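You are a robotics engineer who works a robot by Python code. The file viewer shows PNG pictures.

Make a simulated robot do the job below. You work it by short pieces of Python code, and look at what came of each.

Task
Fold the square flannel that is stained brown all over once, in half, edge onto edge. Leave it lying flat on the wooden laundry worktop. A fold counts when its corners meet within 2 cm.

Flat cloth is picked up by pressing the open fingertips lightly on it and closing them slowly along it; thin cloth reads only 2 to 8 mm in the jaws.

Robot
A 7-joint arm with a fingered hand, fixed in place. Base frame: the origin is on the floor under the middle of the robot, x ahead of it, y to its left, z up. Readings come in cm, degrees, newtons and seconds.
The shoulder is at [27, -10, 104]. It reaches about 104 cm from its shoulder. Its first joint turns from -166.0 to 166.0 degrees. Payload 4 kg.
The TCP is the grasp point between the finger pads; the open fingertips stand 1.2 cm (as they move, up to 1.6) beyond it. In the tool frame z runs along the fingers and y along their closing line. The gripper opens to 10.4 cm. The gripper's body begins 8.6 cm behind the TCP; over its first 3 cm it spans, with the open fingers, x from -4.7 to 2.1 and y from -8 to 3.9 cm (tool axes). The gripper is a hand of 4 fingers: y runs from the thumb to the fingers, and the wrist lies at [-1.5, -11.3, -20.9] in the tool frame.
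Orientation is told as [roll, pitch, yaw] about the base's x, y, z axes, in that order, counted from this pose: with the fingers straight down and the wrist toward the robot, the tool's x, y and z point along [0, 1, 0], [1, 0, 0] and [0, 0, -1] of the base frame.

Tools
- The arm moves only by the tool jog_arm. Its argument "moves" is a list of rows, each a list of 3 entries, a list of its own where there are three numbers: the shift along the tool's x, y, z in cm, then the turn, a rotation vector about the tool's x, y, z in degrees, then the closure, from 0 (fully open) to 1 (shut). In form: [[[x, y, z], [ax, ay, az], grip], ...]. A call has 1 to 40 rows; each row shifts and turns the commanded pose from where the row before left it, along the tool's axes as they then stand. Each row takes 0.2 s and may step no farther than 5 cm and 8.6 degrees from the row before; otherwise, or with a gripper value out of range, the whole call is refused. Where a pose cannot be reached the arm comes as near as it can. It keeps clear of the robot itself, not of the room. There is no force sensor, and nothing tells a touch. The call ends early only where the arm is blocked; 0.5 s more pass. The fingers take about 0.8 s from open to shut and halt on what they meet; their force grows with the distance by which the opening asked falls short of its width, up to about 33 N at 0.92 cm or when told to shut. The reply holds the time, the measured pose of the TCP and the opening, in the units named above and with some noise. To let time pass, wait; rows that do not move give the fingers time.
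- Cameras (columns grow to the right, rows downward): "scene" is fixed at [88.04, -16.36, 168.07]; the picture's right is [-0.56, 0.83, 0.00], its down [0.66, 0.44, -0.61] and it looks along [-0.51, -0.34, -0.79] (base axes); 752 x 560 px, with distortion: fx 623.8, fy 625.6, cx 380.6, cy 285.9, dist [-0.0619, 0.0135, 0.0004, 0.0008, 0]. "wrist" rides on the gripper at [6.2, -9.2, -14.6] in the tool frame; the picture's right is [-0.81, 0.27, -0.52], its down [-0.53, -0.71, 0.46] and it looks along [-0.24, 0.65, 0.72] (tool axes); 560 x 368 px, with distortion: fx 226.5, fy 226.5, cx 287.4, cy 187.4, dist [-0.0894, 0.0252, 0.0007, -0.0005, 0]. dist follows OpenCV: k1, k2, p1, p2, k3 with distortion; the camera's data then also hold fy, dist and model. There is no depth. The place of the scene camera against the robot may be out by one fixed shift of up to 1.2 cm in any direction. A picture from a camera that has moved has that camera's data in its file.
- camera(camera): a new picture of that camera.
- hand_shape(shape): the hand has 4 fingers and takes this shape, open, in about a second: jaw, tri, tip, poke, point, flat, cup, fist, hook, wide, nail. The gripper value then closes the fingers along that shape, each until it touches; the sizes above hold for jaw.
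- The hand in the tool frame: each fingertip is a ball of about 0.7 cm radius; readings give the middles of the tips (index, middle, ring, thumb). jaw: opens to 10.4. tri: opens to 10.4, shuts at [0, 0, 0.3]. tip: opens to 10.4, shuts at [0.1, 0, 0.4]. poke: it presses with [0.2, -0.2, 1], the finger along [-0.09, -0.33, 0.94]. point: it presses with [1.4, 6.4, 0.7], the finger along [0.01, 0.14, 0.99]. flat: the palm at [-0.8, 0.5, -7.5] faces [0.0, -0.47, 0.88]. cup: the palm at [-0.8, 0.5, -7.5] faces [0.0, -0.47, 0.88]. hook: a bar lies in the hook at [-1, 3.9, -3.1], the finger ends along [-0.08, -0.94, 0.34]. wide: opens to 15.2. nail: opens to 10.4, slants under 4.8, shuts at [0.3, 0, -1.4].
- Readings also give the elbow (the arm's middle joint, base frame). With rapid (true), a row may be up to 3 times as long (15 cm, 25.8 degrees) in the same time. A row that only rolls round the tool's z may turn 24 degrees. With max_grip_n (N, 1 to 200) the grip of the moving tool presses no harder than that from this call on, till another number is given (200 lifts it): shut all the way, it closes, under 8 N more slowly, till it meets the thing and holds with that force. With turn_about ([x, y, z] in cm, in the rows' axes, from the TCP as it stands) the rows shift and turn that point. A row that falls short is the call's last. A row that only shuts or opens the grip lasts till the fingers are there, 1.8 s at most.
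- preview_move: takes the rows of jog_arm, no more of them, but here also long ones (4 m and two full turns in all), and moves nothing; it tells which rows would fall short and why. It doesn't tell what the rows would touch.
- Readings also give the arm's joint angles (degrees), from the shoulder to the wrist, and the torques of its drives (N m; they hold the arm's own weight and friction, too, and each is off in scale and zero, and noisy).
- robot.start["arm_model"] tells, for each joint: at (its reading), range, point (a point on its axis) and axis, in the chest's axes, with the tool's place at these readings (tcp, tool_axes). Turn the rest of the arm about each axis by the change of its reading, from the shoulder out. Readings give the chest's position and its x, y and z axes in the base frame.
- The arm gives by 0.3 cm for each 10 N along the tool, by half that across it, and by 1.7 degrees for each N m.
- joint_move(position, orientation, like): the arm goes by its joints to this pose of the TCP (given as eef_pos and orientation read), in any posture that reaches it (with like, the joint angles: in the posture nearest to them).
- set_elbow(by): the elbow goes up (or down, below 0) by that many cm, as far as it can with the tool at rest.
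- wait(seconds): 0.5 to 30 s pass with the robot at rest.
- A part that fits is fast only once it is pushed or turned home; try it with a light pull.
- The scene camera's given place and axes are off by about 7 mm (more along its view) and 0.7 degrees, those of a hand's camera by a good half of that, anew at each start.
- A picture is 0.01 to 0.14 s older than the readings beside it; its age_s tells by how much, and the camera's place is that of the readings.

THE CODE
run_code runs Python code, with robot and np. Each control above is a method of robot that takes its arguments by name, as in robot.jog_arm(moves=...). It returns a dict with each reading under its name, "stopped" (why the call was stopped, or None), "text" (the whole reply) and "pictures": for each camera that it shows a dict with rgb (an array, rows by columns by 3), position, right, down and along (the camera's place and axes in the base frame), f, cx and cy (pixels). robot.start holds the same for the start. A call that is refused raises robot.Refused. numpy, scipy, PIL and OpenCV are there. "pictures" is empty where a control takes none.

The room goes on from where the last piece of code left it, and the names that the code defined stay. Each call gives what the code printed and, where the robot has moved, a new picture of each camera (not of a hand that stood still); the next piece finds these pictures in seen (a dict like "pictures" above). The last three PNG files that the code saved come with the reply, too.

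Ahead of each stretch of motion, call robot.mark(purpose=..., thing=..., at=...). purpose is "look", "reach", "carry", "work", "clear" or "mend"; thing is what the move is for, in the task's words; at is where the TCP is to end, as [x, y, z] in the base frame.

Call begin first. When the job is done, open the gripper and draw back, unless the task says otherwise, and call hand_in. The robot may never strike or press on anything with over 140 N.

Request:
begin()

```text
The code runs in /workdir/runs/start0.
time: 0.0
eef_pos: [10.06, -53.12, 110.06]
orientation: [0.1, 0.1, 0.0]
opening: 10.37
shape: jaw
fingertips: [[0.58, 5.78, 0.33], [-1.07, 5.9, 0.49], [-2.78, 5.92, 0.01], [0.05, -5.83, 0.22]]
joint angles: [123.4, 17.8, 1.0, 96.8, 30.3, 87.7, -129.8]
joint torques: [-0.47, -16.64, -0.7, -7.61, 0.55, 0.53, 0.06]
elbow: [17.84, -23.86, 143.15]
chest position: [27.12, -0.16, 104.0]
chest axes: [[1.0, 0.0, -0.001], [0.0, 1.0, 0.0018], [0.001, -0.0018, 1.0]]
at 0 s; pictures: scene, wrist
```

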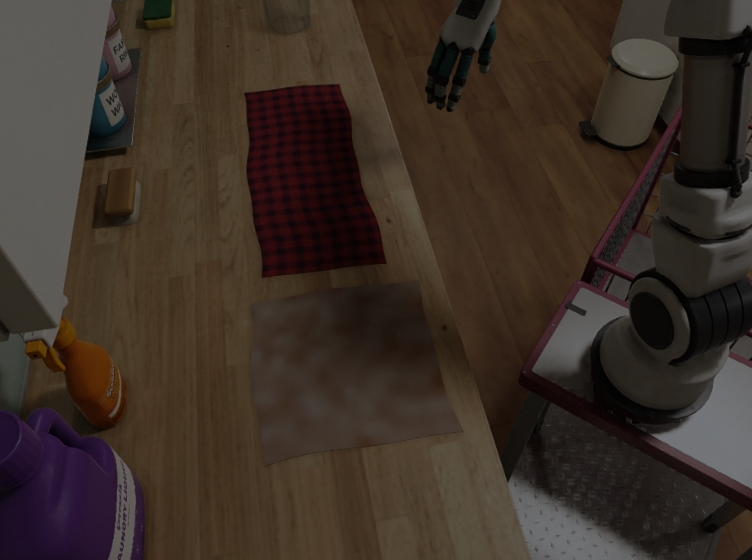

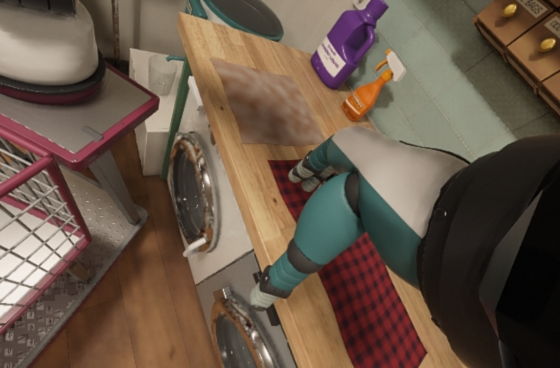

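```python
import numpy as np, cv2
from PIL import Image
s=robot.start
for k,v in s.items():
    if k!='pictures': print(k, v)
for c,p in s['pictures'].items():
    print(c,{k:v for k,v in p.items() if k!='rgb'}, p['rgb'].shape)
def save(img,name,scale=2,gamma=1.0,box=None):
    a=img
    if box: a=a[box[1]:box[3],box[0]:box[2]]
    a=(255*(a/255.)**gamma).clip(0,255).astype(np.uint8)
    a=cv2.resize(a,None,fx=scale,fy=scale,interpolation=cv2.INTER_CUBIC)
    Image.fromarray(a).save(name)
save(s['pictures']['scene']['rgb'],'scene.png',2,0.55)
save(s['pictures']['wrist']['rgb'],'wrist.png',3,0.9)
```

```text
stopped None
text time: 0.0
eef_pos: [10.06, -53.12, 110.06]
orientation: [0.1, 0.1, 0.0]
opening: 10.37
shape: jaw
fingertips: [[0.58, 5.78, 0.33], [-1.07, 5.9, 0.49], [-2.78, 5.92, 0.01], [0.05, -5.83, 0.22]]
joint angles: [123.4, 17.8, 1.0, 96.8, 30.3, 87.7, -129.8]
joint torques: [-0.47, -16.64, -0.7, -7.61, 0.55, 0.53, 0.06]
elbow: [17.84, -23.86, 143.15]
chest position: [27.12, -0.16, 104.0]
chest axes: [[1.0, 0.0, -0.001], [0.0, 1.0, 0.0018], [0.001, -0.0018, 1.0]]
time 0.0
eef_pos [10.06, -53.12, 110.06]
orientation [0.1, 0.1, 0.0]
opening 10.37
shape jaw
fingertips [[0.58, 5.78, 0.33], [-1.07, 5.9, 0.49], [-2.78, 5.92, 0.01], [0.05, -5.83, 0.22]]
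joint angles [123.4, 17.8, 1.0, 96.8, 30.3, 87.7, -129.8]
joint torques [-0.47, -16.64, -0.7, -7.61, 0.55, 0.53, 0.06]
elbow [17.84, -23.86, 143.15]
chest position [27.12, -0.16, 104.0]
chest axes [[1.0, 0.0, -0.001], [0.0, 1.0, 0.0018], [0.001, -0.0018, 1.0]]
arm_model {'at': [123.42, 17.79, 0.98, 96.85, 30.27, 87.67, -129.82], 'range': [[-164.0, 164.0], [-84.0, 118.0], [-147.0, 147.0], [2.0, 147.0], [-164.0, 164.0], [-115.0, 115.0], [-172.0, 172.0]], 'point': [[-0.09, -9.84, -14.29], [-0.1, -9.82, 0.11], [-2.26, -13.04, 12.23], [-9.32, -23.78, 39.28], [-16.09, -34.42, 37.91], [-28.51, -54.07, 27.28], [-24.3, -54.09, 21.69]], 'axis': [[0.001, -0.0018, -1.0], [0.8346, -0.5508, 0.0018], [-0.1693, -0.2534, 0.9524], [0.8434, -0.5372, 0.007], [-0.486, -0.7686, -0.416], [0.613, -0.6391, 0.4645], [0.6026, -0.002, -0.7981]], 'slides': [False, False, False, False, False, False, False], 'tcp': [-17.15, -52.62, 6.36], 'tool_axes': [[0.0, 1.0, -0.0026], [1.0, 0.0, 0.0009], [0.0009, -0.0026, -1.0]]}
scene {'position': array([ 88.04, -16.36, 168.07]), 'right': array([-0.5551,  0.8318,  0.    ]), 'down': array([ 0.658 ,  0.4391, -0.6117]), 'along': array([-0.5088, -0.3395, -0.7911]), 'f': 623.8, 'cx': 380.6, 'cy': 285.9, 'fy': 625.6, 'dist': array([-0.0619,  0.0135,  0.0004,  0.0008,  0.    ]), 'model': 'radial', 'age_s': 0.015} (560, 752, 3)
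wrist {'position': array([  0.78, -46.62, 124.66]), 'right': array([ 0.2752, -0.811 ,  0.5162]), 'down': array([-0.7138, -0.5321, -0.4553]), 'along': array([ 0.644 , -0.2432, -0.7253]), 'f': 226.5, 'cx': 287.4, 'cy': 187.4, 'fy': 226.5, 'dist': array([-0.0894,  0.0252,  0.0007, -0.0005,  0.    ]), 'model': 'radial', 'age_s': 0.048} (368, 560, 3)
at 0 s; pictures: scene.png, wrist.png
```

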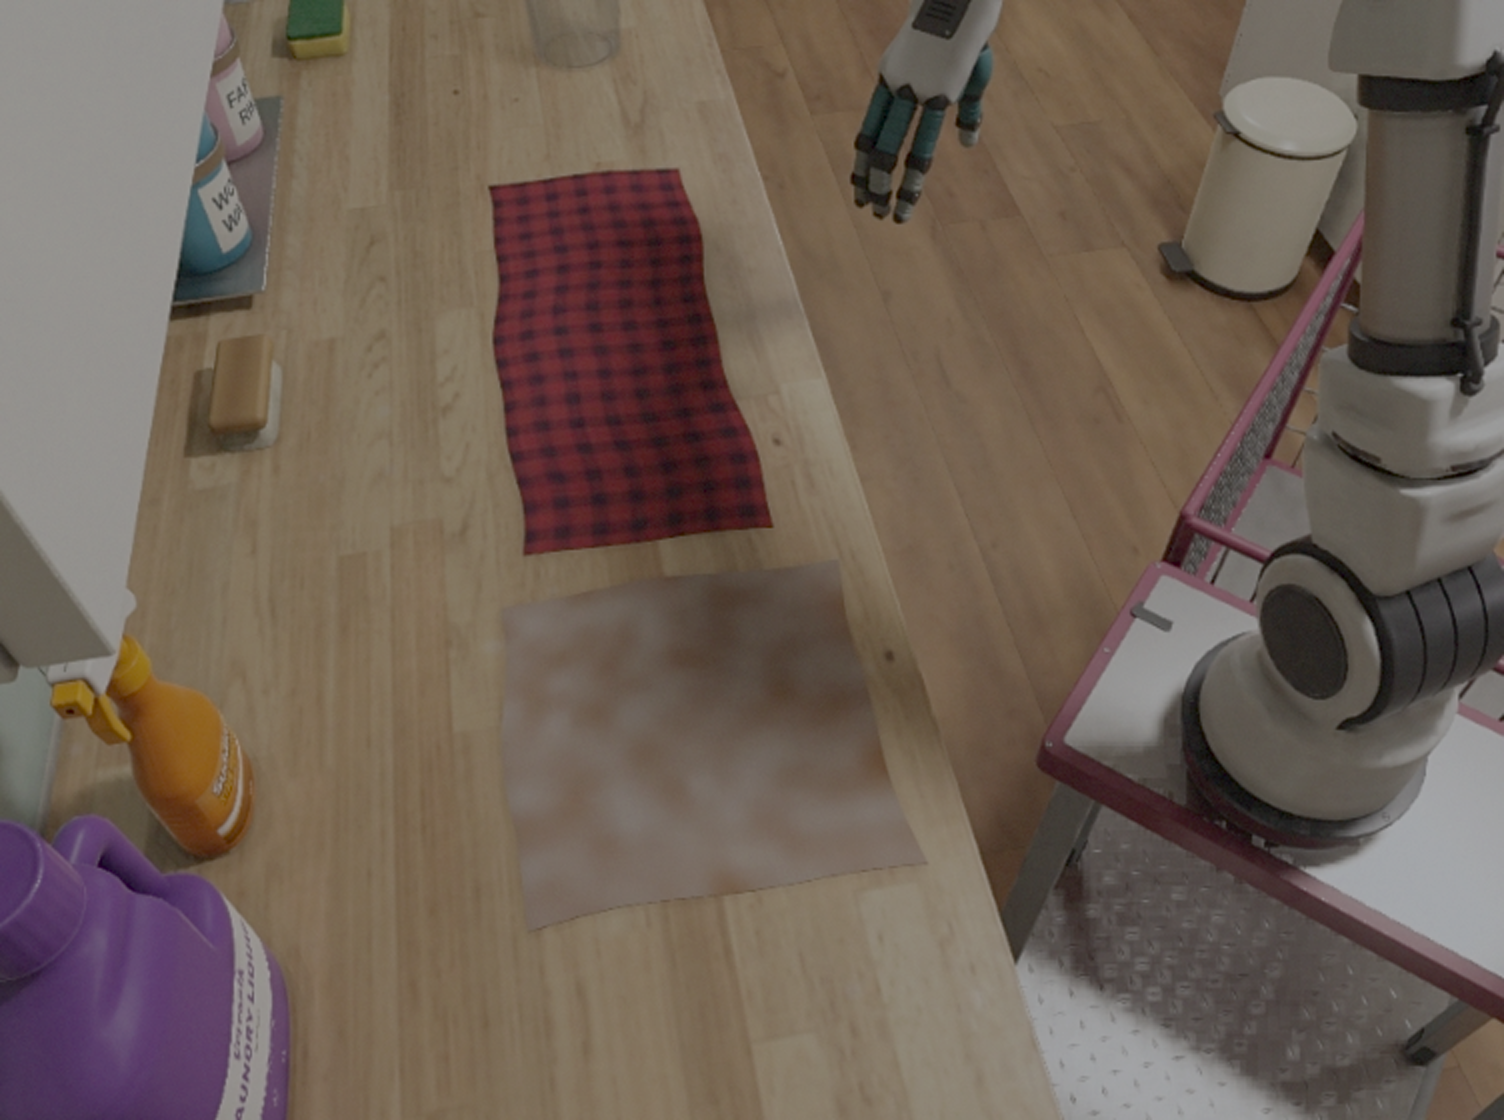

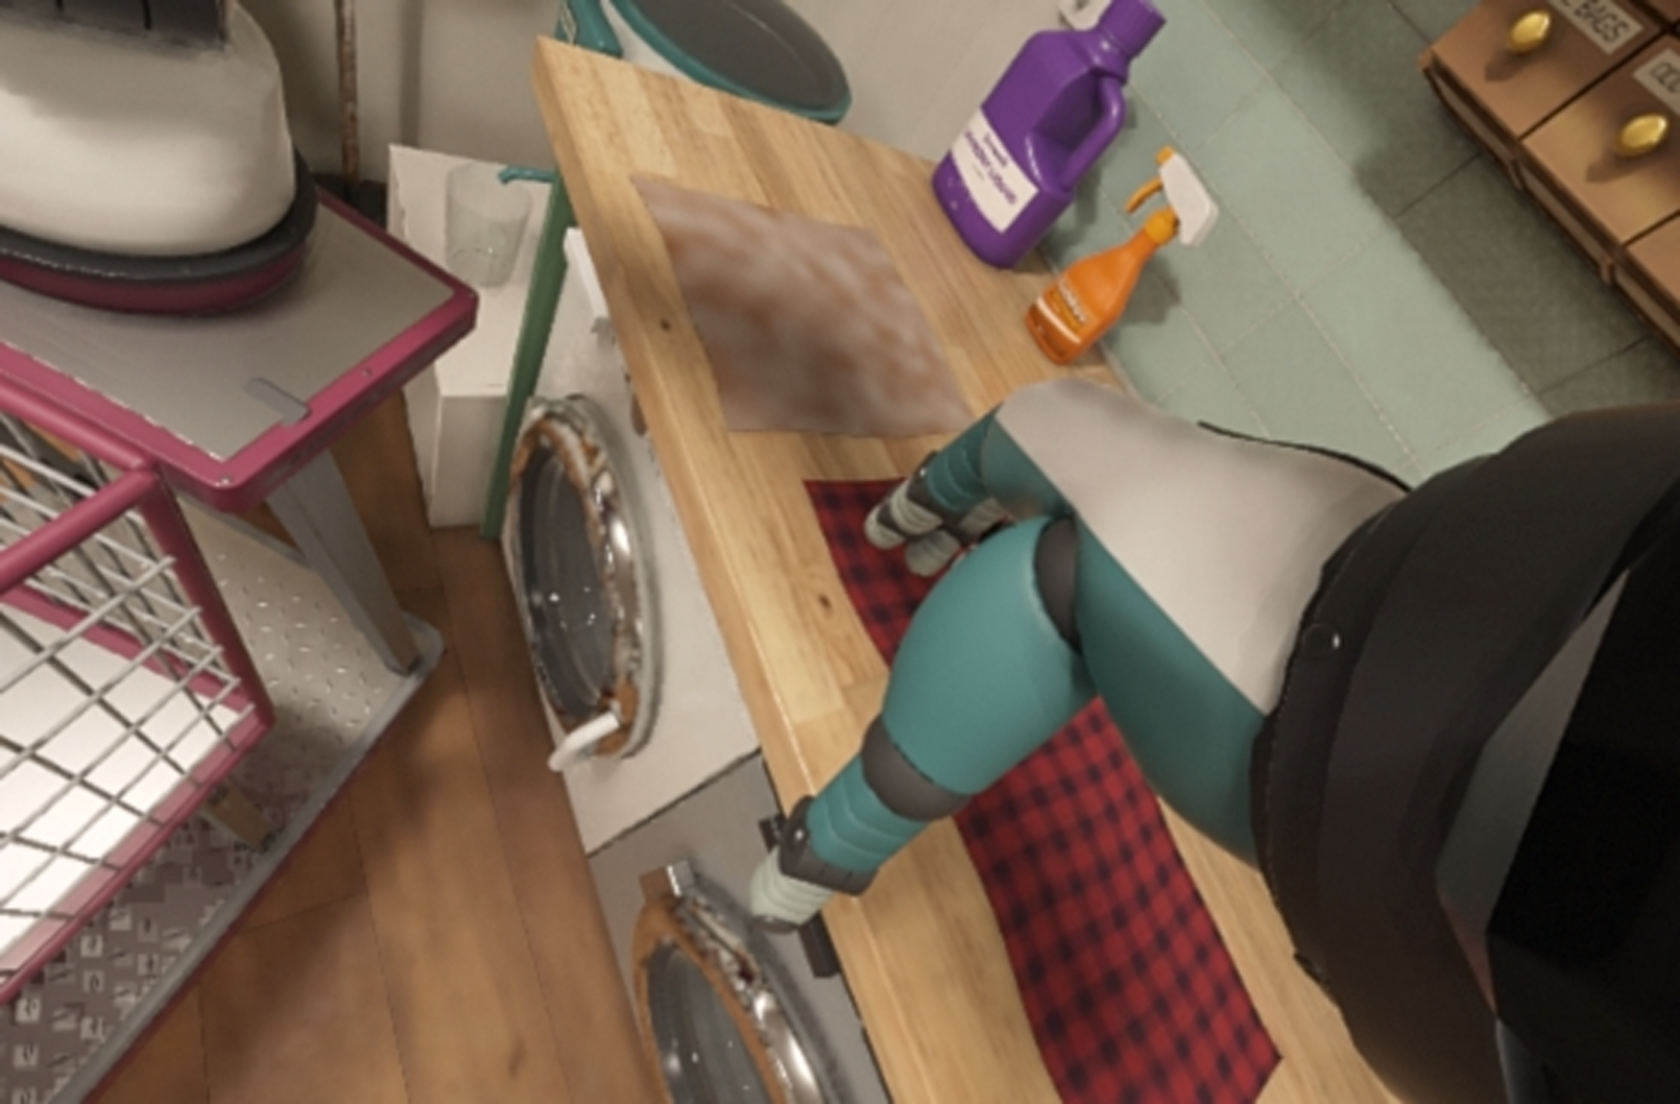

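```python
def ray(p,uv):
    K=np.array([[p['f'],0,p['cx']],[0,p.get('fy',p['f']),p['cy']],[0,0,1]])
    n=cv2.undistortPointsIter(np.array([[uv]],float),K,np.array(p['dist'],float),None,None,(3,100,1e-9))[0,0]
    d=n[0]*np.array(p['right'])+n[1]*np.array(p['down'])+np.array(p['along'])
    return np.array(p['position'],float),d/np.linalg.norm(d)
def proj(p,X):
    K=np.array([[p['f'],0,p['cx']],[0,p.get('fy',p['f']),p['cy']],[0,0,1]])
    R=np.array([p['right'],p['down'],p['along']])
    Xc=(np.atleast_2d(X)-p['position'])@R.T
    return cv2.projectPoints(Xc,np.zeros(3),np.zeros(3),K,np.array(p['dist'],float))[0][:,0]
def tri(rs):
    A=np.zeros((3,3));b=np.zeros(3)
    for o,d in rs:
        M=np.eye(3)-np.outer(d,d);A+=M;b+=M@o
    X=np.linalg.solve(A,b)
    return X,[np.linalg.norm(np.cross(X-o,d)) for o,d in rs]
def onz(p,uv,z):
    o,d=ray(p,uv);return o+d*(z-o[2])/d[2]
S0=s['pictures']['scene'];W0=s['pictures']['wrist']
def un(uv,k): return ((uv[0]+.5)/k-.5,(uv[1]+.5)/k-.5)
pairs={'B':((838,561),(728,430)),'C':((927,862),(632,175)),'D':((529,930),(872,231)),'r1':((773,526),(805,480)),'k1':((889,656),(665,325)),'k2':((777,440),(825,601)),'r2':((489,186),(1282,1057))}
for k,(a,b) in pairs.items():
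    X,e=tri([ray(S0,un(a,2)),ray(W0,un(b,3))]);print(k,X.round(1),np.round(e,2))
ims=[robot.camera(camera='scene')['pictures']['scene']['rgb'].astype(float) for i in range(6)]
avg=np.mean(ims,0)
save(avg,'a.png',5,0.55,(230,260,490,480))
save(avg,'b.png',8,0.55,(410,0,510,120))
```

```text
B [ 34.1 -45.3  90.8] [0.19 0.19]
C [ 52.5 -27.2  90.6] [0.3 0.3]
D [ 70.8 -45.9  90.5] [0.1 0.1]
r1 [ 34.1 -51.5  91. ] [0.22 0.22]
k1 [ 39.6 -37.5  90.6] [0.2 0.2]
k2 [ 26.  -56.3  91.1] [0.11 0.11]
r2 [  12.9 -100.2   91.7] [0.14 0.14]
at 0 s; pictures: a.png, b.png
```

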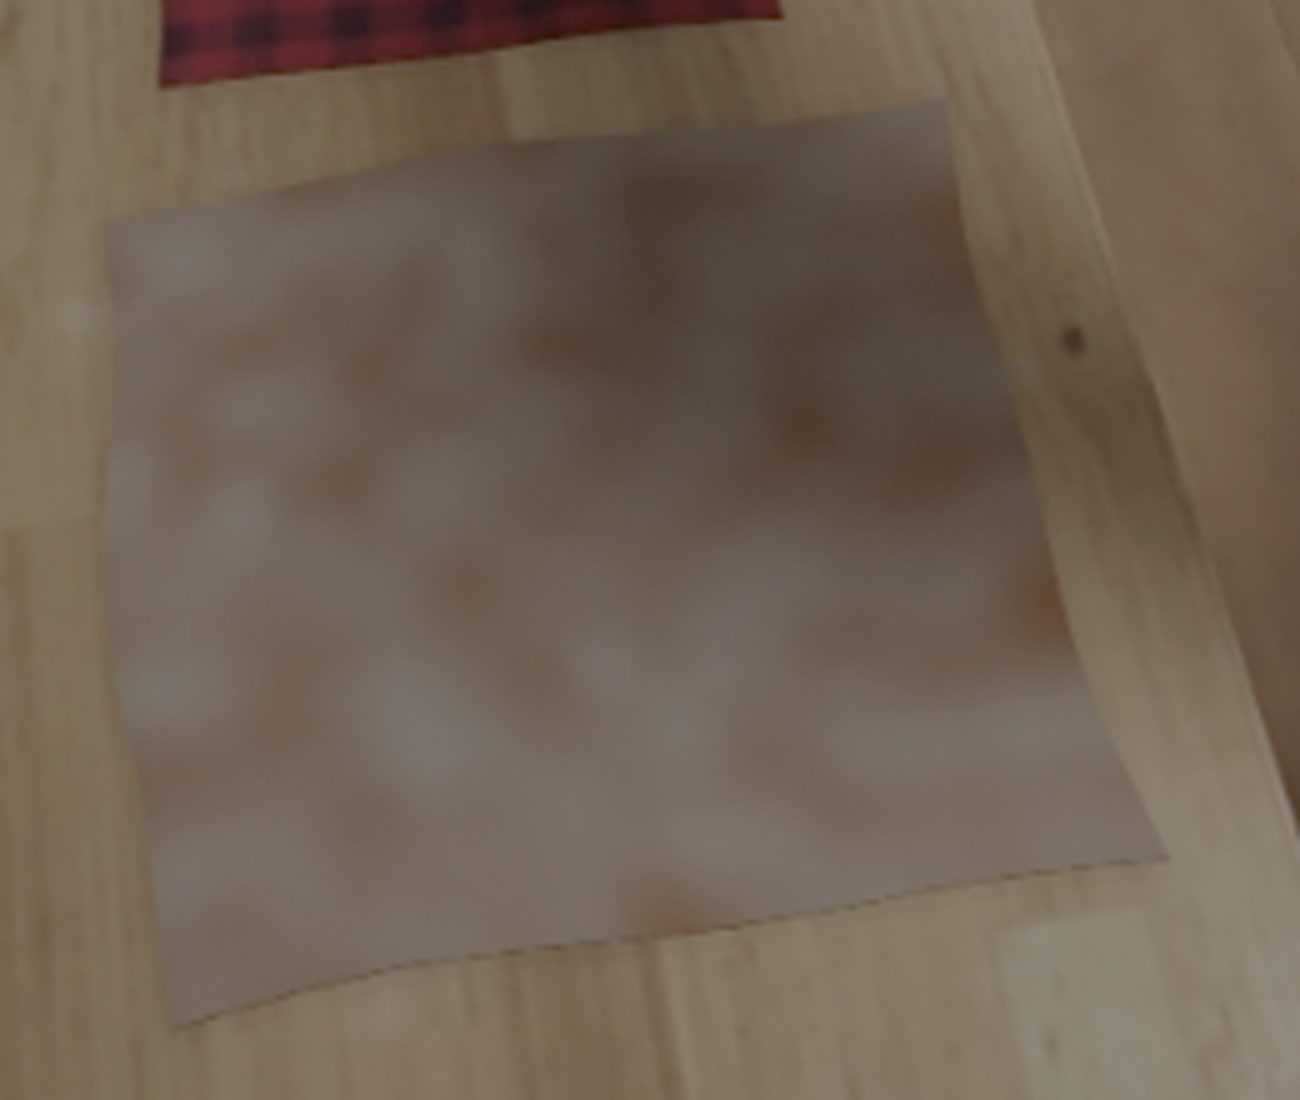

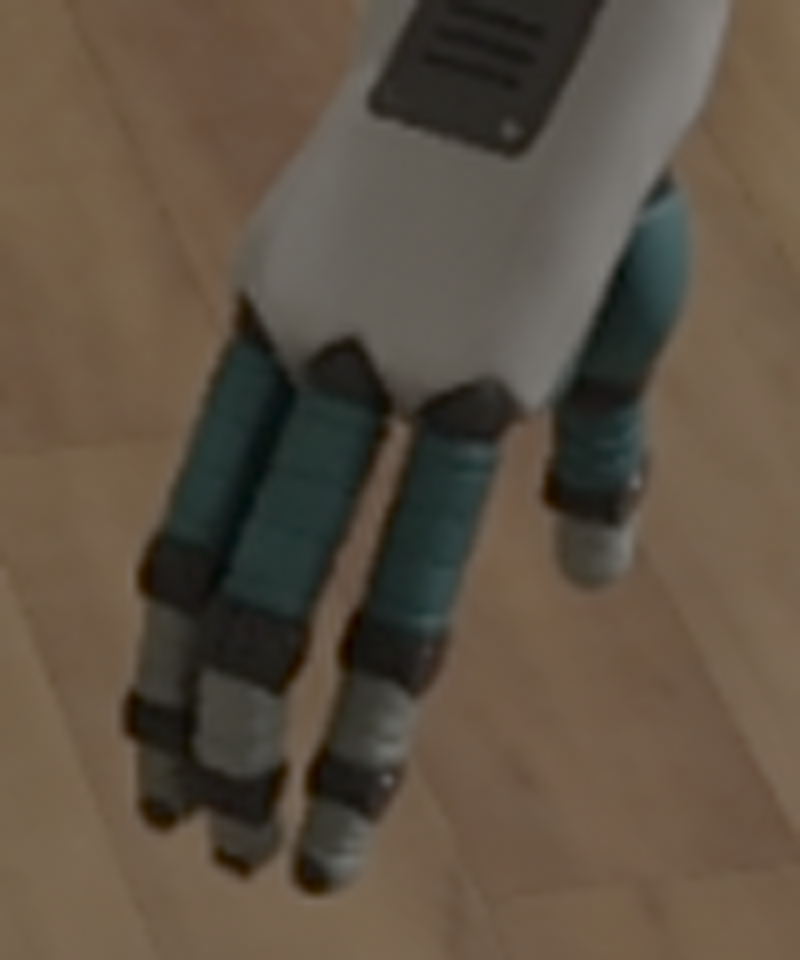

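```python
from scipy.spatial.transform import Rotation as Rot
R0=np.array([[0,1,0],[1,0,0],[0,0,-1]],float).T
def Rof(rpy): return Rot.from_euler('xyz',rpy,degrees=True).as_matrix()@R0
def rpyof(R): return Rot.from_matrix(R@R0.T).as_euler('xyz',degrees=True)
def uc(uv,k,box): 
    u=un(uv,k);return (u[0]+box[0],u[1]+box[1])
cpx={k:uc(v,5,(230,260)) for k,v in dict(A=(103,221),B=(946,98),C=(1170,858),D=(172,1031)).items()}
Z=90.7
cor={k:onz(S0,v,Z) for k,v in cpx.items()}
for k,v in cor.items(): print(k,v.round(1))
for a,b in ['AB','BC','CD','DA','AC','BD']: 
    d=cor[b]-cor[a];print(a,b,np.linalg.norm(d).round(1),np.degrees(np.arctan2(d[1],d[0])).round(1))
tips=np.array(s['fingertips'])@Rof(s['orientation']).T+s['eef_pos']
pp=proj(S0,tips);print((pp-[410,0]+.5)*8-.5)
for n,uv in dict(spray=(215,850),spray2=(255,790),jug=(290,1000),soap=(270,440),edge1=(720,50),edge2=(1040,1080),wall=(50,800),red1=(524,554),red2=(773,526)).items(): print(n,onz(S0,un(uv,2),Z).round(1))
# top-down map
def topdown(p,img,z,x0,x1,y0,y1,res=0.1):
    xs=np.arange(x0,x1,res);ys=np.arange(y1,y0,-res)
    X,Y=np.meshgrid(xs,ys)
    P=np.stack([X,Y,np.full_like(X,z)],-1).reshape(-1,3)
    uv=proj(p,P).reshape(len(ys),len(xs),2).astype(np.float32)
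    return cv2.remap(img.astype(np.float32),uv[...,0],uv[...,1],cv2.INTER_CUBIC).clip(0,255)
td=topdown(S0,avg,Z,0,110,-105,0,0.1)
save(td,'td.png',1,0.55)
```

```text
A [ 52.3 -64.3  90.7]
B [ 33.8 -45.3  90.7]
C [ 52.5 -26.8  90.7]
D [ 71.  -45.8  90.7]
A B 26.5 134.1
B C 26.2 44.8
C D 26.6 -45.8
D A 26.3 -135.3
A C 37.5 89.8
B D 37.2 -0.9
[[289.11826653 842.76190732]
 [211.21273017 823.87693737]
 [136.10537982 773.86070483]
 [550.52083368 542.94548189]]
spray [ 78.6 -67.2  90.7]
spray2 [ 73.9 -68.4  90.7]
jug [ 82.9 -55.4  90.7]
soap [ 49.9 -92.9  90.7]
edge1 [-23.4 -96.7  90.7]
edge2 [ 61.  -14.2  90.7]
wall [ 82.7 -79.9  90.7]
red1 [ 47.2 -66.3  90.7]
red2 [ 33.9 -51.4  90.7]
at 0 s; pictures: td.png
```

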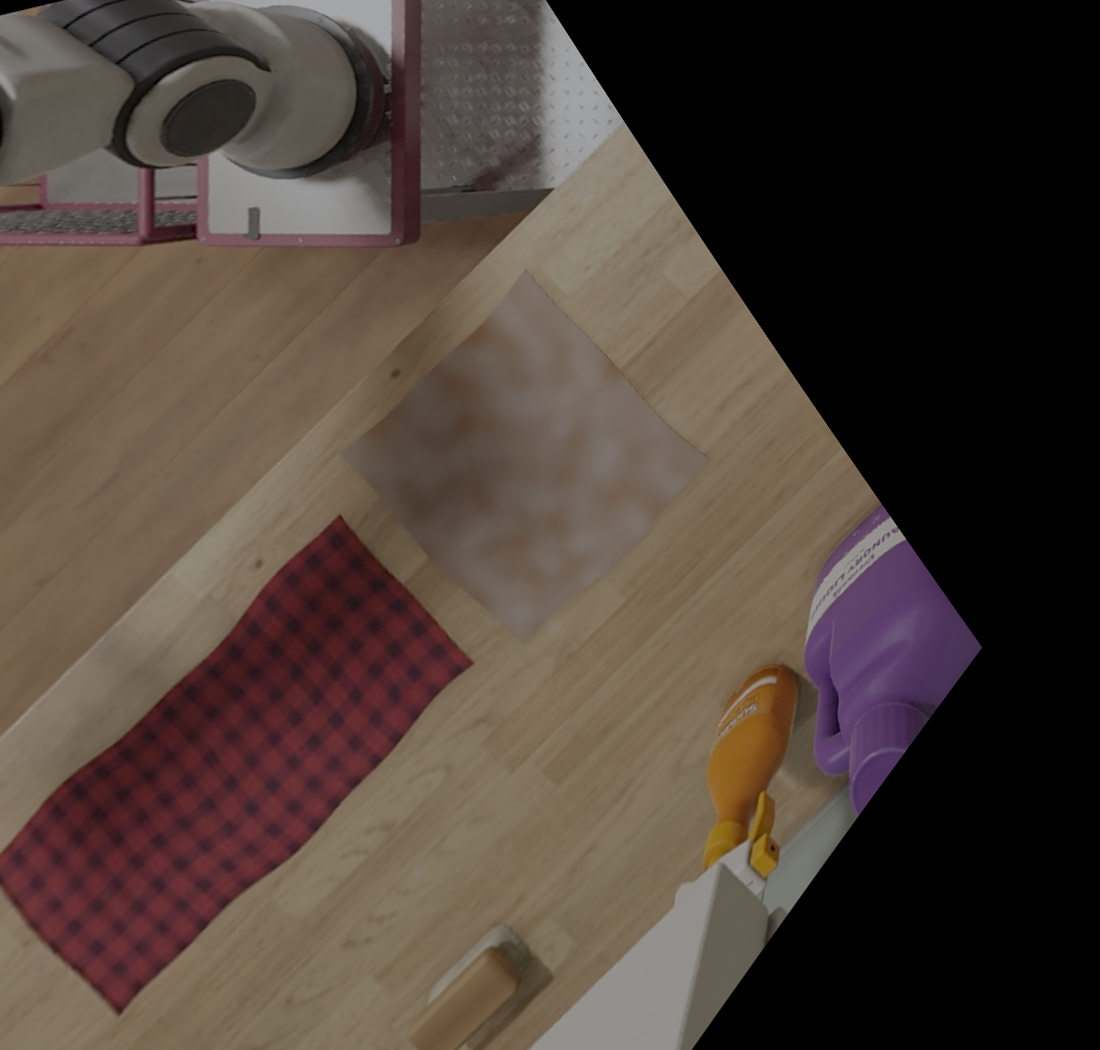

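```python
cmd={'p':np.array(s['eef_pos'],float),'R':Rof(s['orientation']),'g':0.0}
def rows_for(wps,c=None):
    c=c or cmd
    p,R=c['p'].copy(),c['R'].copy();rows=[]
    for P,Rn,g in wps:
        rows.append([(R.T@(np.array(P)-p)).tolist(),Rot.from_matrix(R.T@Rn).as_rotvec(degrees=True).tolist(),float(g)])
        p,R=np.array(P,float),Rn
    return rows
def show(r):
    for k in ['time','stopped','eef_pos','orientation','opening','fingertips','joint angles','joint torques']: print(k,r.get(k))
def go(wps,**kw):
    r=robot.jog_arm(moves=rows_for(wps),**kw)
    cmd['p'],cmd['R'],cmd['g']=np.array(wps[-1][0],float),wps[-1][1],wps[-1][2]
    return r
def slerp(Ra,Rb,t): return Ra@Rot.from_rotvec(t*Rot.from_matrix(Ra.T@Rb).as_rotvec()).as_matrix()
def ease(t): return 0.5-0.5*np.cos(np.pi*t)
mCD=(cor['C']+cor['D'])/2;mAB=(cor['A']+cor['B'])/2
U=(mAB-mCD);L=np.linalg.norm(U);U/=L
yaw=np.degrees(np.arctan2(-U[1],-U[0]));print(mCD,mAB,L,yaw)
Rg=Rof([0,0,yaw])
hov=mCD+U*3.4+[0,0,6.5]
end=mAB+[0,0,3.5]
r=robot.preview_move(moves=rows_for([(hov,Rg,.6),(hov-[0,0,5.3],Rg,.6),((mCD+mAB)/2+[0,0,12],Rg,1),(end,Rg,1),(end+U*3,Rof([0,25,yaw]),1),(end+U*3,Rof([0,-25,yaw]),1)]))
print(r['text'])
```

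```text
[ 61.7089877  -36.32593596  90.7       ] [ 43.05927463 -54.80455768  90.7       ] 26.253976044594378 44.73597676723765
every row is in reach
fingertips at the last pose, as now bent (base frame): [[44.3, -52.5, 96.5], [45.5, -53.6, 96.5], [46.6, -54.9, 96.8], [37.1, -60.4, 91.7]]
at 0 s; pictures: scene, wrist
```

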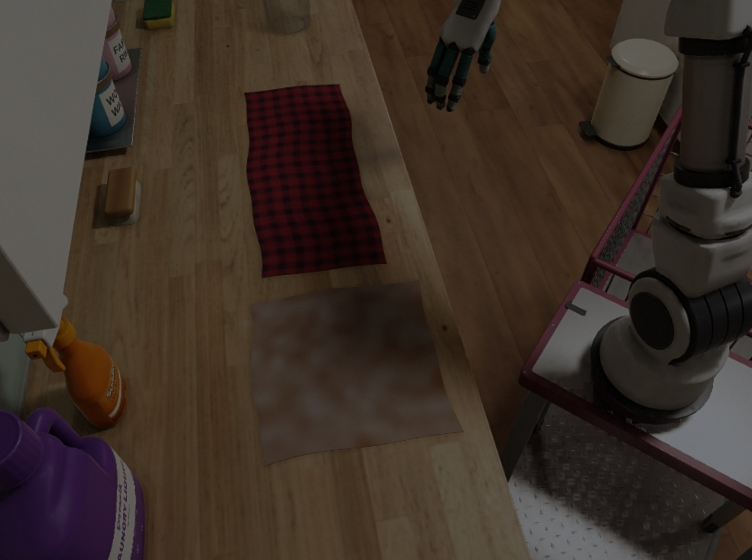

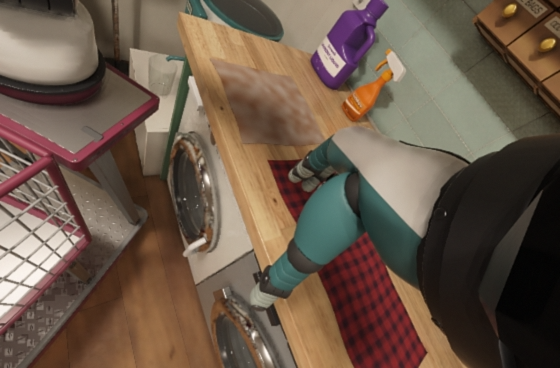

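```python
V=Rg[:,0].copy()   # along the edge (tool x)
hov=mCD+U*3.4+V*0.3+[0,0,6.3]
robot.mark(purpose='reach',thing='brown stained flannel',at=(hov-[0,0,5.1]).tolist())
p0,Ra=cmd['p'].copy(),cmd['R'].copy()
c1=np.array([hov[0]-6,hov[1]-1.5,108.])
N=20;wps=[]
for i in range(1,N+1):
    t=ease(i/N)
    b=(1-t)**2*p0+2*t*(1-t)*(0.65*c1+0.35*np.array([35,-46,108.]))+t*t*hov
    wps.append((b,slerp(Ra,Rg,t),0.58*min(1,t*1.2)))
print(max(np.linalg.norm(x[0]) for x in rows_for(wps)))
mx=max(np.linalg.norm(x[0]) for x in rows_for(wps))
assert mx<5
r1=go(wps);show(r1);print(cmd['p'])
```

```text
4.467433770686184
time 5.0
stopped None
eef_pos [58.82, -38.36, 97.26]
orientation [0.1, 0.1, 44.8]
opening 4.27
fingertips [[0.58, 2.95, 0.33], [-1.07, 2.96, 0.43], [-2.7, 2.97, 0.07], [0.06, -2.91, 0.32]]
joint angles [82.3, 19.4, 30.6, 120.3, 34.2, 53.3, -120.8]
joint torques [-0.35, -13.68, 1.42, -6.22, 0.47, 0.45, 0.08]
[ 59.08261938 -38.50588767  97.        ]
at 5 s; pictures: scene, wrist
```

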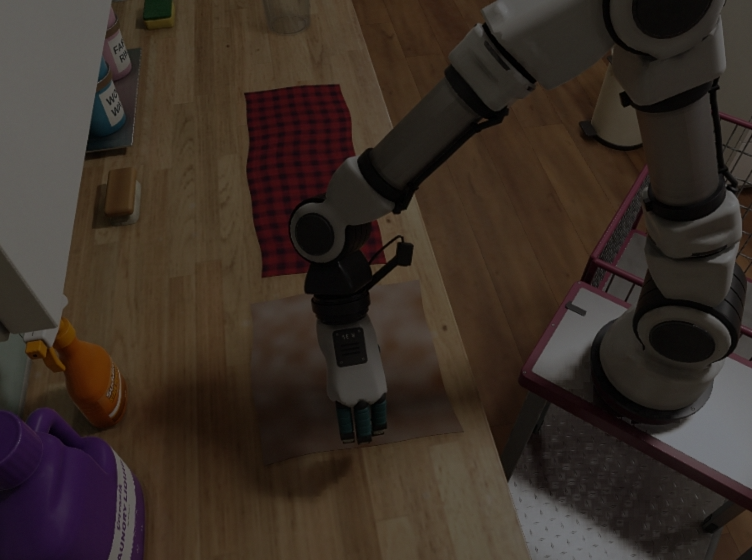

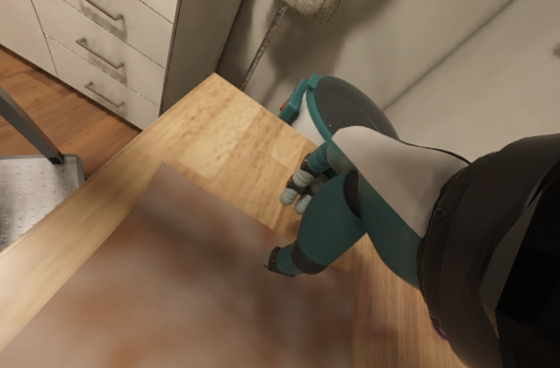

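```python
def grab(cam,n=5):
    rs=[robot.camera(camera=cam) for i in range(n)]
    ps=[r['pictures'][cam] for r in rs]
    p=dict(ps[-1]);p['rgb']=np.mean([q['rgb'].astype(float) for q in ps],0)
    for k in ['position','right','down','along']: p[k]=np.mean([q[k] for q in ps],0)
    return p,rs
W1,rs=grab('wrist');S1,rs2=grab('scene')
print(rs[0].keys())
for r in rs: print(r.get('eef_pos'),r['pictures']['wrist']['position'],r.get('joint torques'))
def mark_pts(p,pts,name,scale,gamma,box=None):
    box=box or (0,0,p['rgb'].shape[1],p['rgb'].shape[0])
    a=p['rgb'][box[1]:box[3],box[0]:box[2]]
    a=(255*(a/255.)**gamma).clip(0,255).astype(np.uint8)
    a=np.ascontiguousarray(cv2.resize(a,None,fx=scale,fy=scale,interpolation=cv2.INTER_CUBIC))
    if len(pts):
        for q in (proj(p,np.array(pts))-box[:2]+.5)*scale-.5:
            if np.all(np.abs(q)<1e4): cv2.circle(a,(int(round(q[0])),int(round(q[1]))),3,(0,255,0),-1)
    Image.fromarray(a).save(name)
def tipsw(r): return np.array(r['fingertips'])@Rof(r['orientation']).T+r['eef_pos']
mark_pts(W1,list(tipsw(r1))+[cor['C'],cor['D']],'w1.png',3,0.8)
mark_pts(S1,list(tipsw(r1)),'s1.png',5,0.5,(230,260,490,480))
```

```text
dict_keys(['stopped', 'text', 'taken', 'pictures'])
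None [ 47.97 -40.29 111.86] None
None [ 47.97 -40.29 111.86] None
None [ 47.97 -40.29 111.86] None
None [ 47.97 -40.29 111.86] None
None [ 47.97 -40.29 111.86] None
at 5 s; pictures: w1.png, s1.png
```

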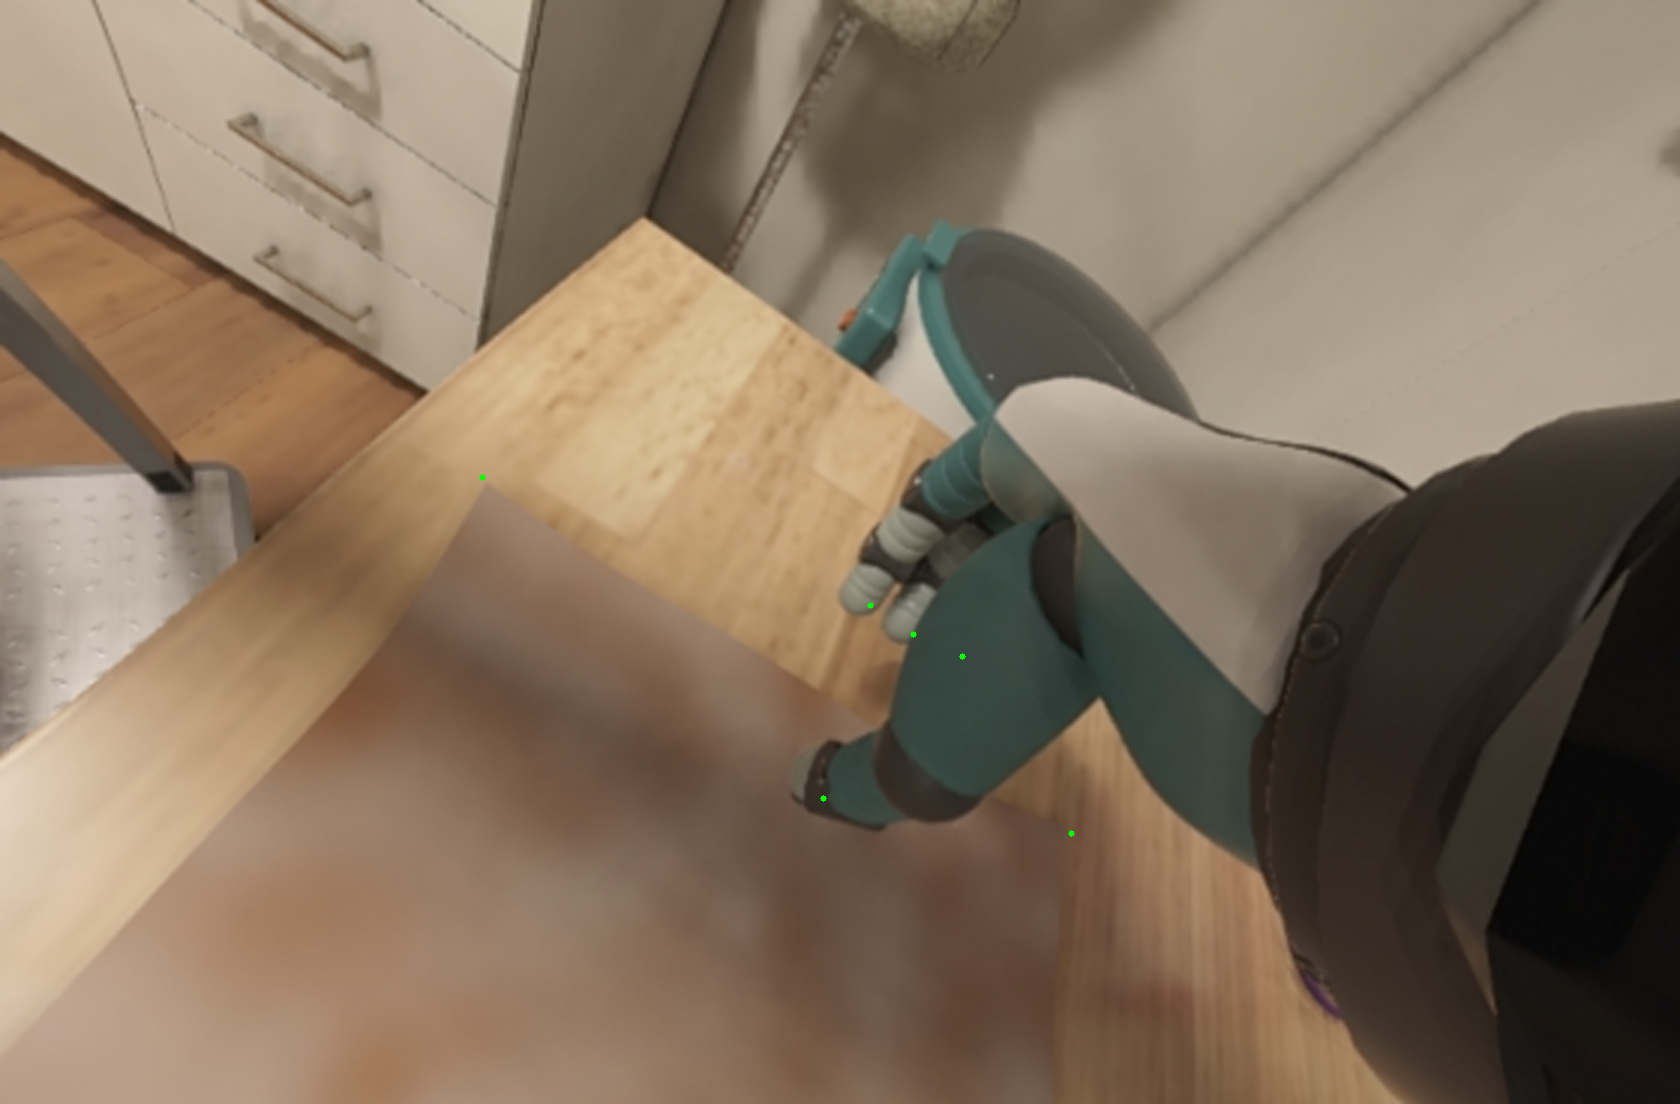

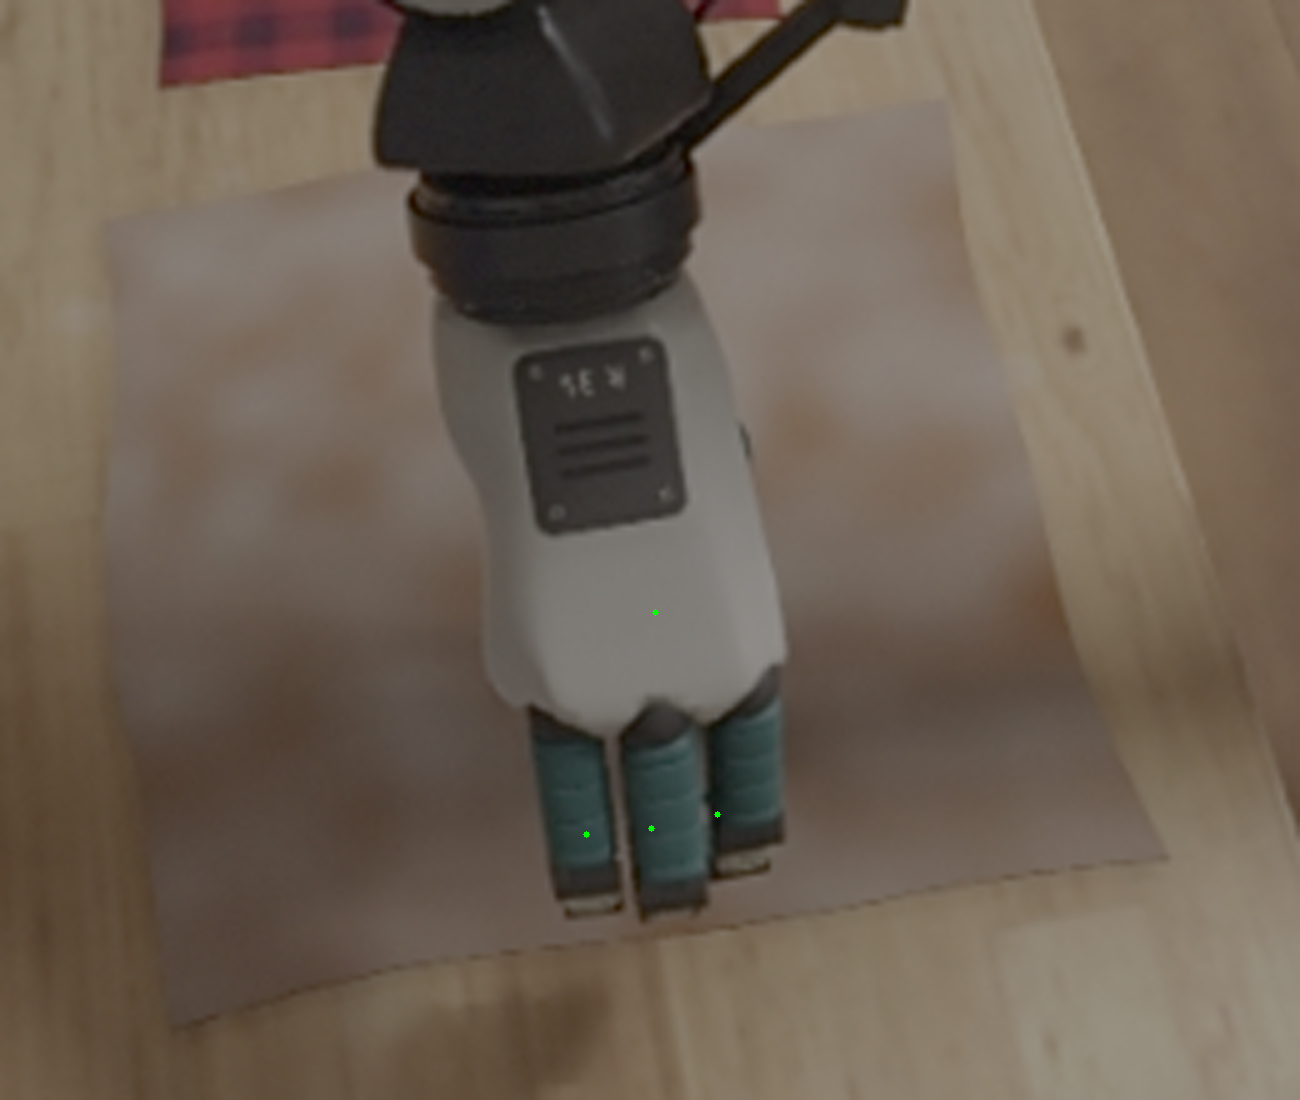

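```python
from scipy.optimize import least_squares
def adj(p,dp,dr):
    R=np.array([p['right'],p['down'],p['along']]).T
    q=dict(p);q['position']=np.array(p['position'])+R@dp
    Rn=R@Rot.from_rotvec(np.radians(dr)).as_matrix()
    q['right'],q['down'],q['along']=Rn.T
    return q
obs={'B':[('S',cpx['B']),('W0',un((728,430),3))],
 'C':[('S',cpx['C']),('W0',un((632,175),3)),('W1',un((486,482),3))],
 'D':[('S',cpx['D']),('W0',un((872,231),3)),('W1',un((1072,835),3))],
 'r1':[('S',un((773,526),2)),('W0',un((805,480),3))],
 'k1':[('S',un((889,656),2)),('W0',un((665,325),3))],
 'k2':[('S',un((777,440),2)),('W0',un((825,601),3))],
 'r2':[('S',un((489,186),2)),('W0',un((1282,1057),3))],
 'tc':[('W0',un((541,37),3)),('W1',un((644,217),3))]}
t0=tipsw(s);t1=tipsw(r1)
tobs=[('W1',t1[0],un((863,592),3),1.5),('W1',t1[1],un((907,618),3),1.5),('W0',t0[0],un((885,527),3),1.5),('W0',t0[1],un((927,553),3),1.5),('W0',t0[3],un((778,900),3),2)]
for i,uv in enumerate([(328,858),(243,838),(163,795),(594,553)]): tobs.append(('S',t0[i],uc(uv,8,(410,0)),1.8))
keys=list(obs)
def cams(x): return {'S':adj(S0,x[0:3],x[3:6]),'W0':adj(W0,x[6:9],x[9:12]),'W1':adj(W1,x[6:9]+x[13:16],x[9:12])}
def res(x):
    c=cams(x);r=[x[0:3]/[.8,.8,1.0],x[3:6]/.5,x[6:9]/.3,x[9:12]/.3,x[13:16]/.15]
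    for i,k in enumerate(keys):
        X=np.r_[x[16+2*i:18+2*i],x[12]-(0.15 if k in('k1','k2','tc') else 0)]
        for cn,uv in obs[k]: r.append((proj(c[cn],X)[0]-uv)/0.7)
    for cn,X,uv,sg in tobs: r.append((proj(c[cn],X)[0]-uv)/sg)
    return np.concatenate(r)
x0=np.r_[np.zeros(12),90.7,np.zeros(3),np.concatenate([onz({'S':S0,'W0':W0}[obs[k][0][0]],obs[k][0][1],90.7)[:2] for k in keys])]
f=least_squares(res,x0);xf=f.x
cov=np.linalg.inv(f.jac.T@f.jac)
print(xf[:16].round(2),'z sd',np.sqrt(cov[12,12]),f.cost);print(res(xf).round(1))
Z=xf[12];Sc=cams(xf)['S']
cor={k:onz(Sc,v,Z) for k,v in cpx.items()}
print({k:v.round(2) for k,v in cor.items()})
em=onz(Sc,uc((660,937),5,(230,260)),Z);print('edge mid',em)
print('tips u from edge',((t1-em)@U).round(2),'v',((t1-(cor['C']+cor['D'])/2)@V).round(2))
```

```text
[-3.600e-01 -6.700e-01  1.100e+00 -1.000e-01 -1.100e-01 -1.500e-01
  3.400e-01  3.900e-01 -3.600e-01  2.300e-01  1.100e-01  2.200e-01
  9.126e+01 -1.400e-01  7.000e-02 -3.000e-02] z sd 0.18821524078679483 10.501542919891396
[-0.4 -0.8  1.1 -0.2 -0.2 -0.3  1.1  1.3 -1.2  0.8  0.4  0.7 -0.9  0.5
 -0.2  0.2  0.   0.3  0.  -0.7  0.3 -0.7 -0.7 -0.3  0.2  0.4 -0.4  1.
 -0.2  0.5 -0.4 -0.4 -0.3 -0.6 -0.2  0.2 -0.2  0.4 -0.3 -0.   0.7 -0.
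  0.7 -0.2  0.6 -0.2  0.4 -0.  -0.3 -0.1  0.2 -0.2 -0.1 -0.6  0.5  0.9
  0.6 -0.1  0.7  0.7 -0.9  0.  -0.4  0.4 -0.3  0.7 -0.9 -0.1 -0.3]
{'A': array([ 52.29, -64.64,  91.26]), 'B': array([ 34.01, -45.92,  91.26]), 'C': array([ 52.29, -27.66,  91.26]), 'D': array([ 70.61, -46.38,  91.26])}
edge mid [ 61.56236243 -37.54269257  91.25572365]
tips u from edge [-0.43 -0.44 -0.45  5.43] v [ 1.48 -0.17 -1.8   0.96]
at 5 s; pictures: none, as the robot has not moved
```

```python
mCD=(cor['C']+cor['D'])/2;mAB=(cor['A']+cor['B'])/2
off=np.array(r1['eef_pos'])-cmd['p']
tg=cmd['p']+U*0.8-V*0.4;tg[2]=92.3-off[2]
robot.mark(purpose='reach',thing='brown stained flannel',at=(tg+off).tolist())
p0=cmd['p'].copy()
wps=[]
for a,b in [(.25,.15),(.6,.4),(.9,.65),(1,.83),(1,.94),(1,1)]:
    P=p0+(tg-p0)*[a,a,b];wps.append((P,Rg,0.62))
r2=go(wps);show(r2);print(cmd['p'],np.array(r2['eef_pos'])-cmd['p'],off)
W2,_=grab('wrist',3)
mark_pts(W2,list(tipsw(r2)),'w2.png',6,0.8,(180,130,400,300))
```

```text
time 6.5
stopped None
eef_pos [58.69, -39.2, 92.28]
orientation [0.1, 0.0, 44.8]
opening 4.04
fingertips [[0.56, 2.71, 0.33], [-1.08, 2.65, 0.4], [-2.71, 2.83, -0.01], [0.07, -2.81, 0.32]]
joint angles [81.7, 25.4, 29.6, 121.5, 33.9, 47.4, -124.4]
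joint torques [0.05, -14.9, 1.75, -4.77, 0.36, 0.32, 0.02]
[ 58.7958696  -39.35310344  92.04      ] [-0.1058696   0.15310344  0.24      ] [-0.26261938  0.14588767  0.26      ]
at 6 s; pictures: scene, wrist, w2.png
```

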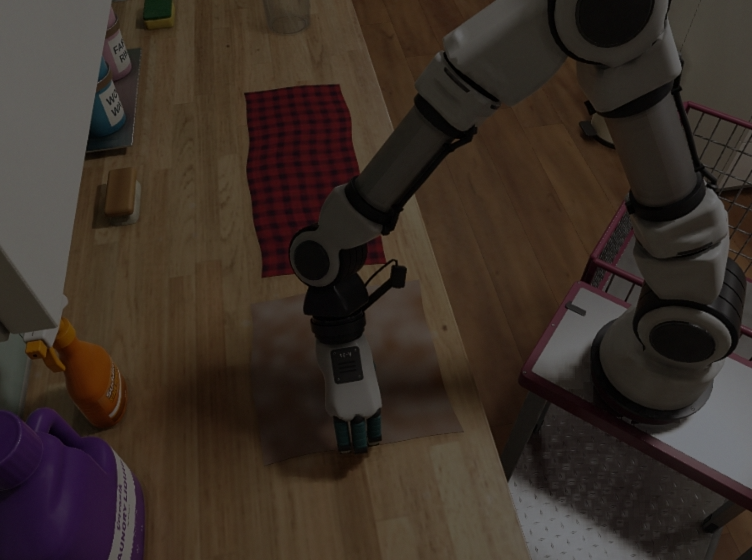

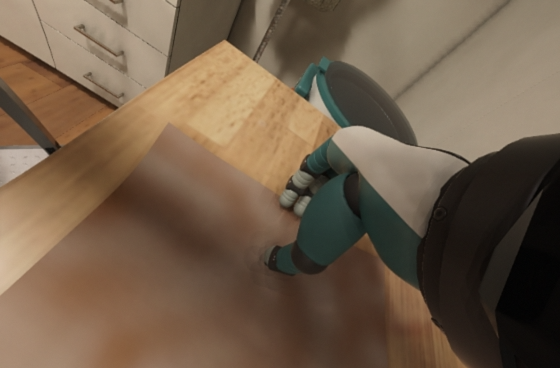

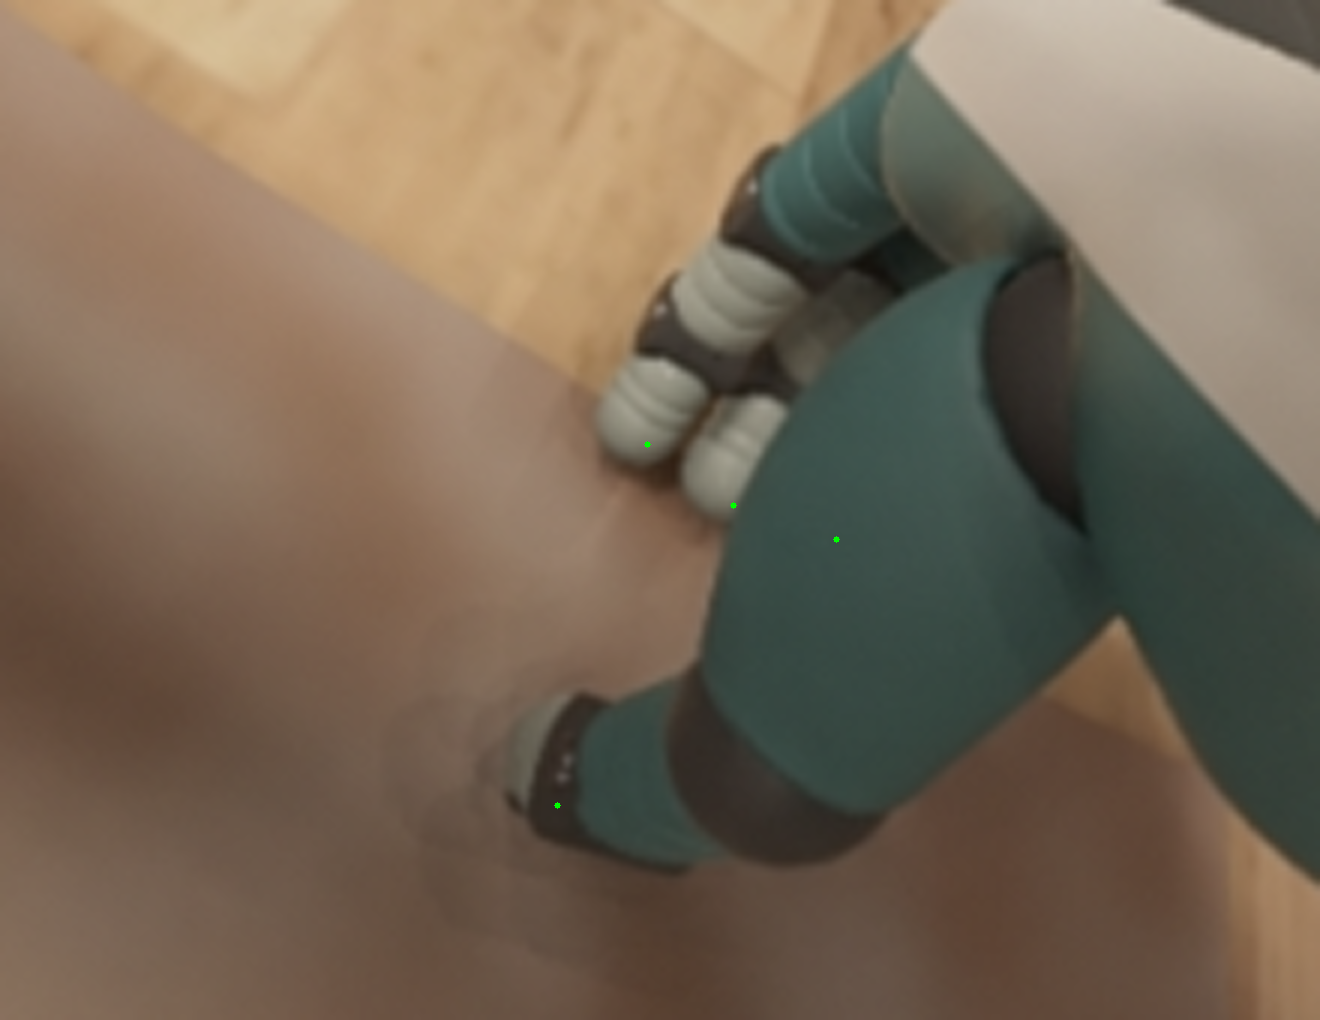

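```python
r3=go([(cmd['p']-[0,0,.15],Rg,.62),(cmd['p']-[0,0,.3],Rg,.62)]);show(r3);print(np.array(r3['eef_pos'])-cmd['p'])
W3,_=grab('wrist',3)
mark_pts(W3,[],'w3.png',6,0.8,(180,130,400,300))
```

```text
time 7.3
stopped None
eef_pos [58.66, -39.02, 92.25]
orientation [-0.1, -0.2, 44.8]
opening 4.11
fingertips [[0.56, 2.71, 0.33], [-1.08, 2.65, 0.4], [-2.71, 2.83, -0.01], [0.07, -2.81, 0.32]]
joint angles [81.9, 25.5, 29.7, 121.6, 34.1, 47.4, -124.6]
joint torques [0.02, -13.05, 0.66, -3.47, -0.35, -0.09, -0.06]
[-0.1358696   0.33310344  0.51      ]
at 7 s; pictures: scene, wrist, w3.png
```

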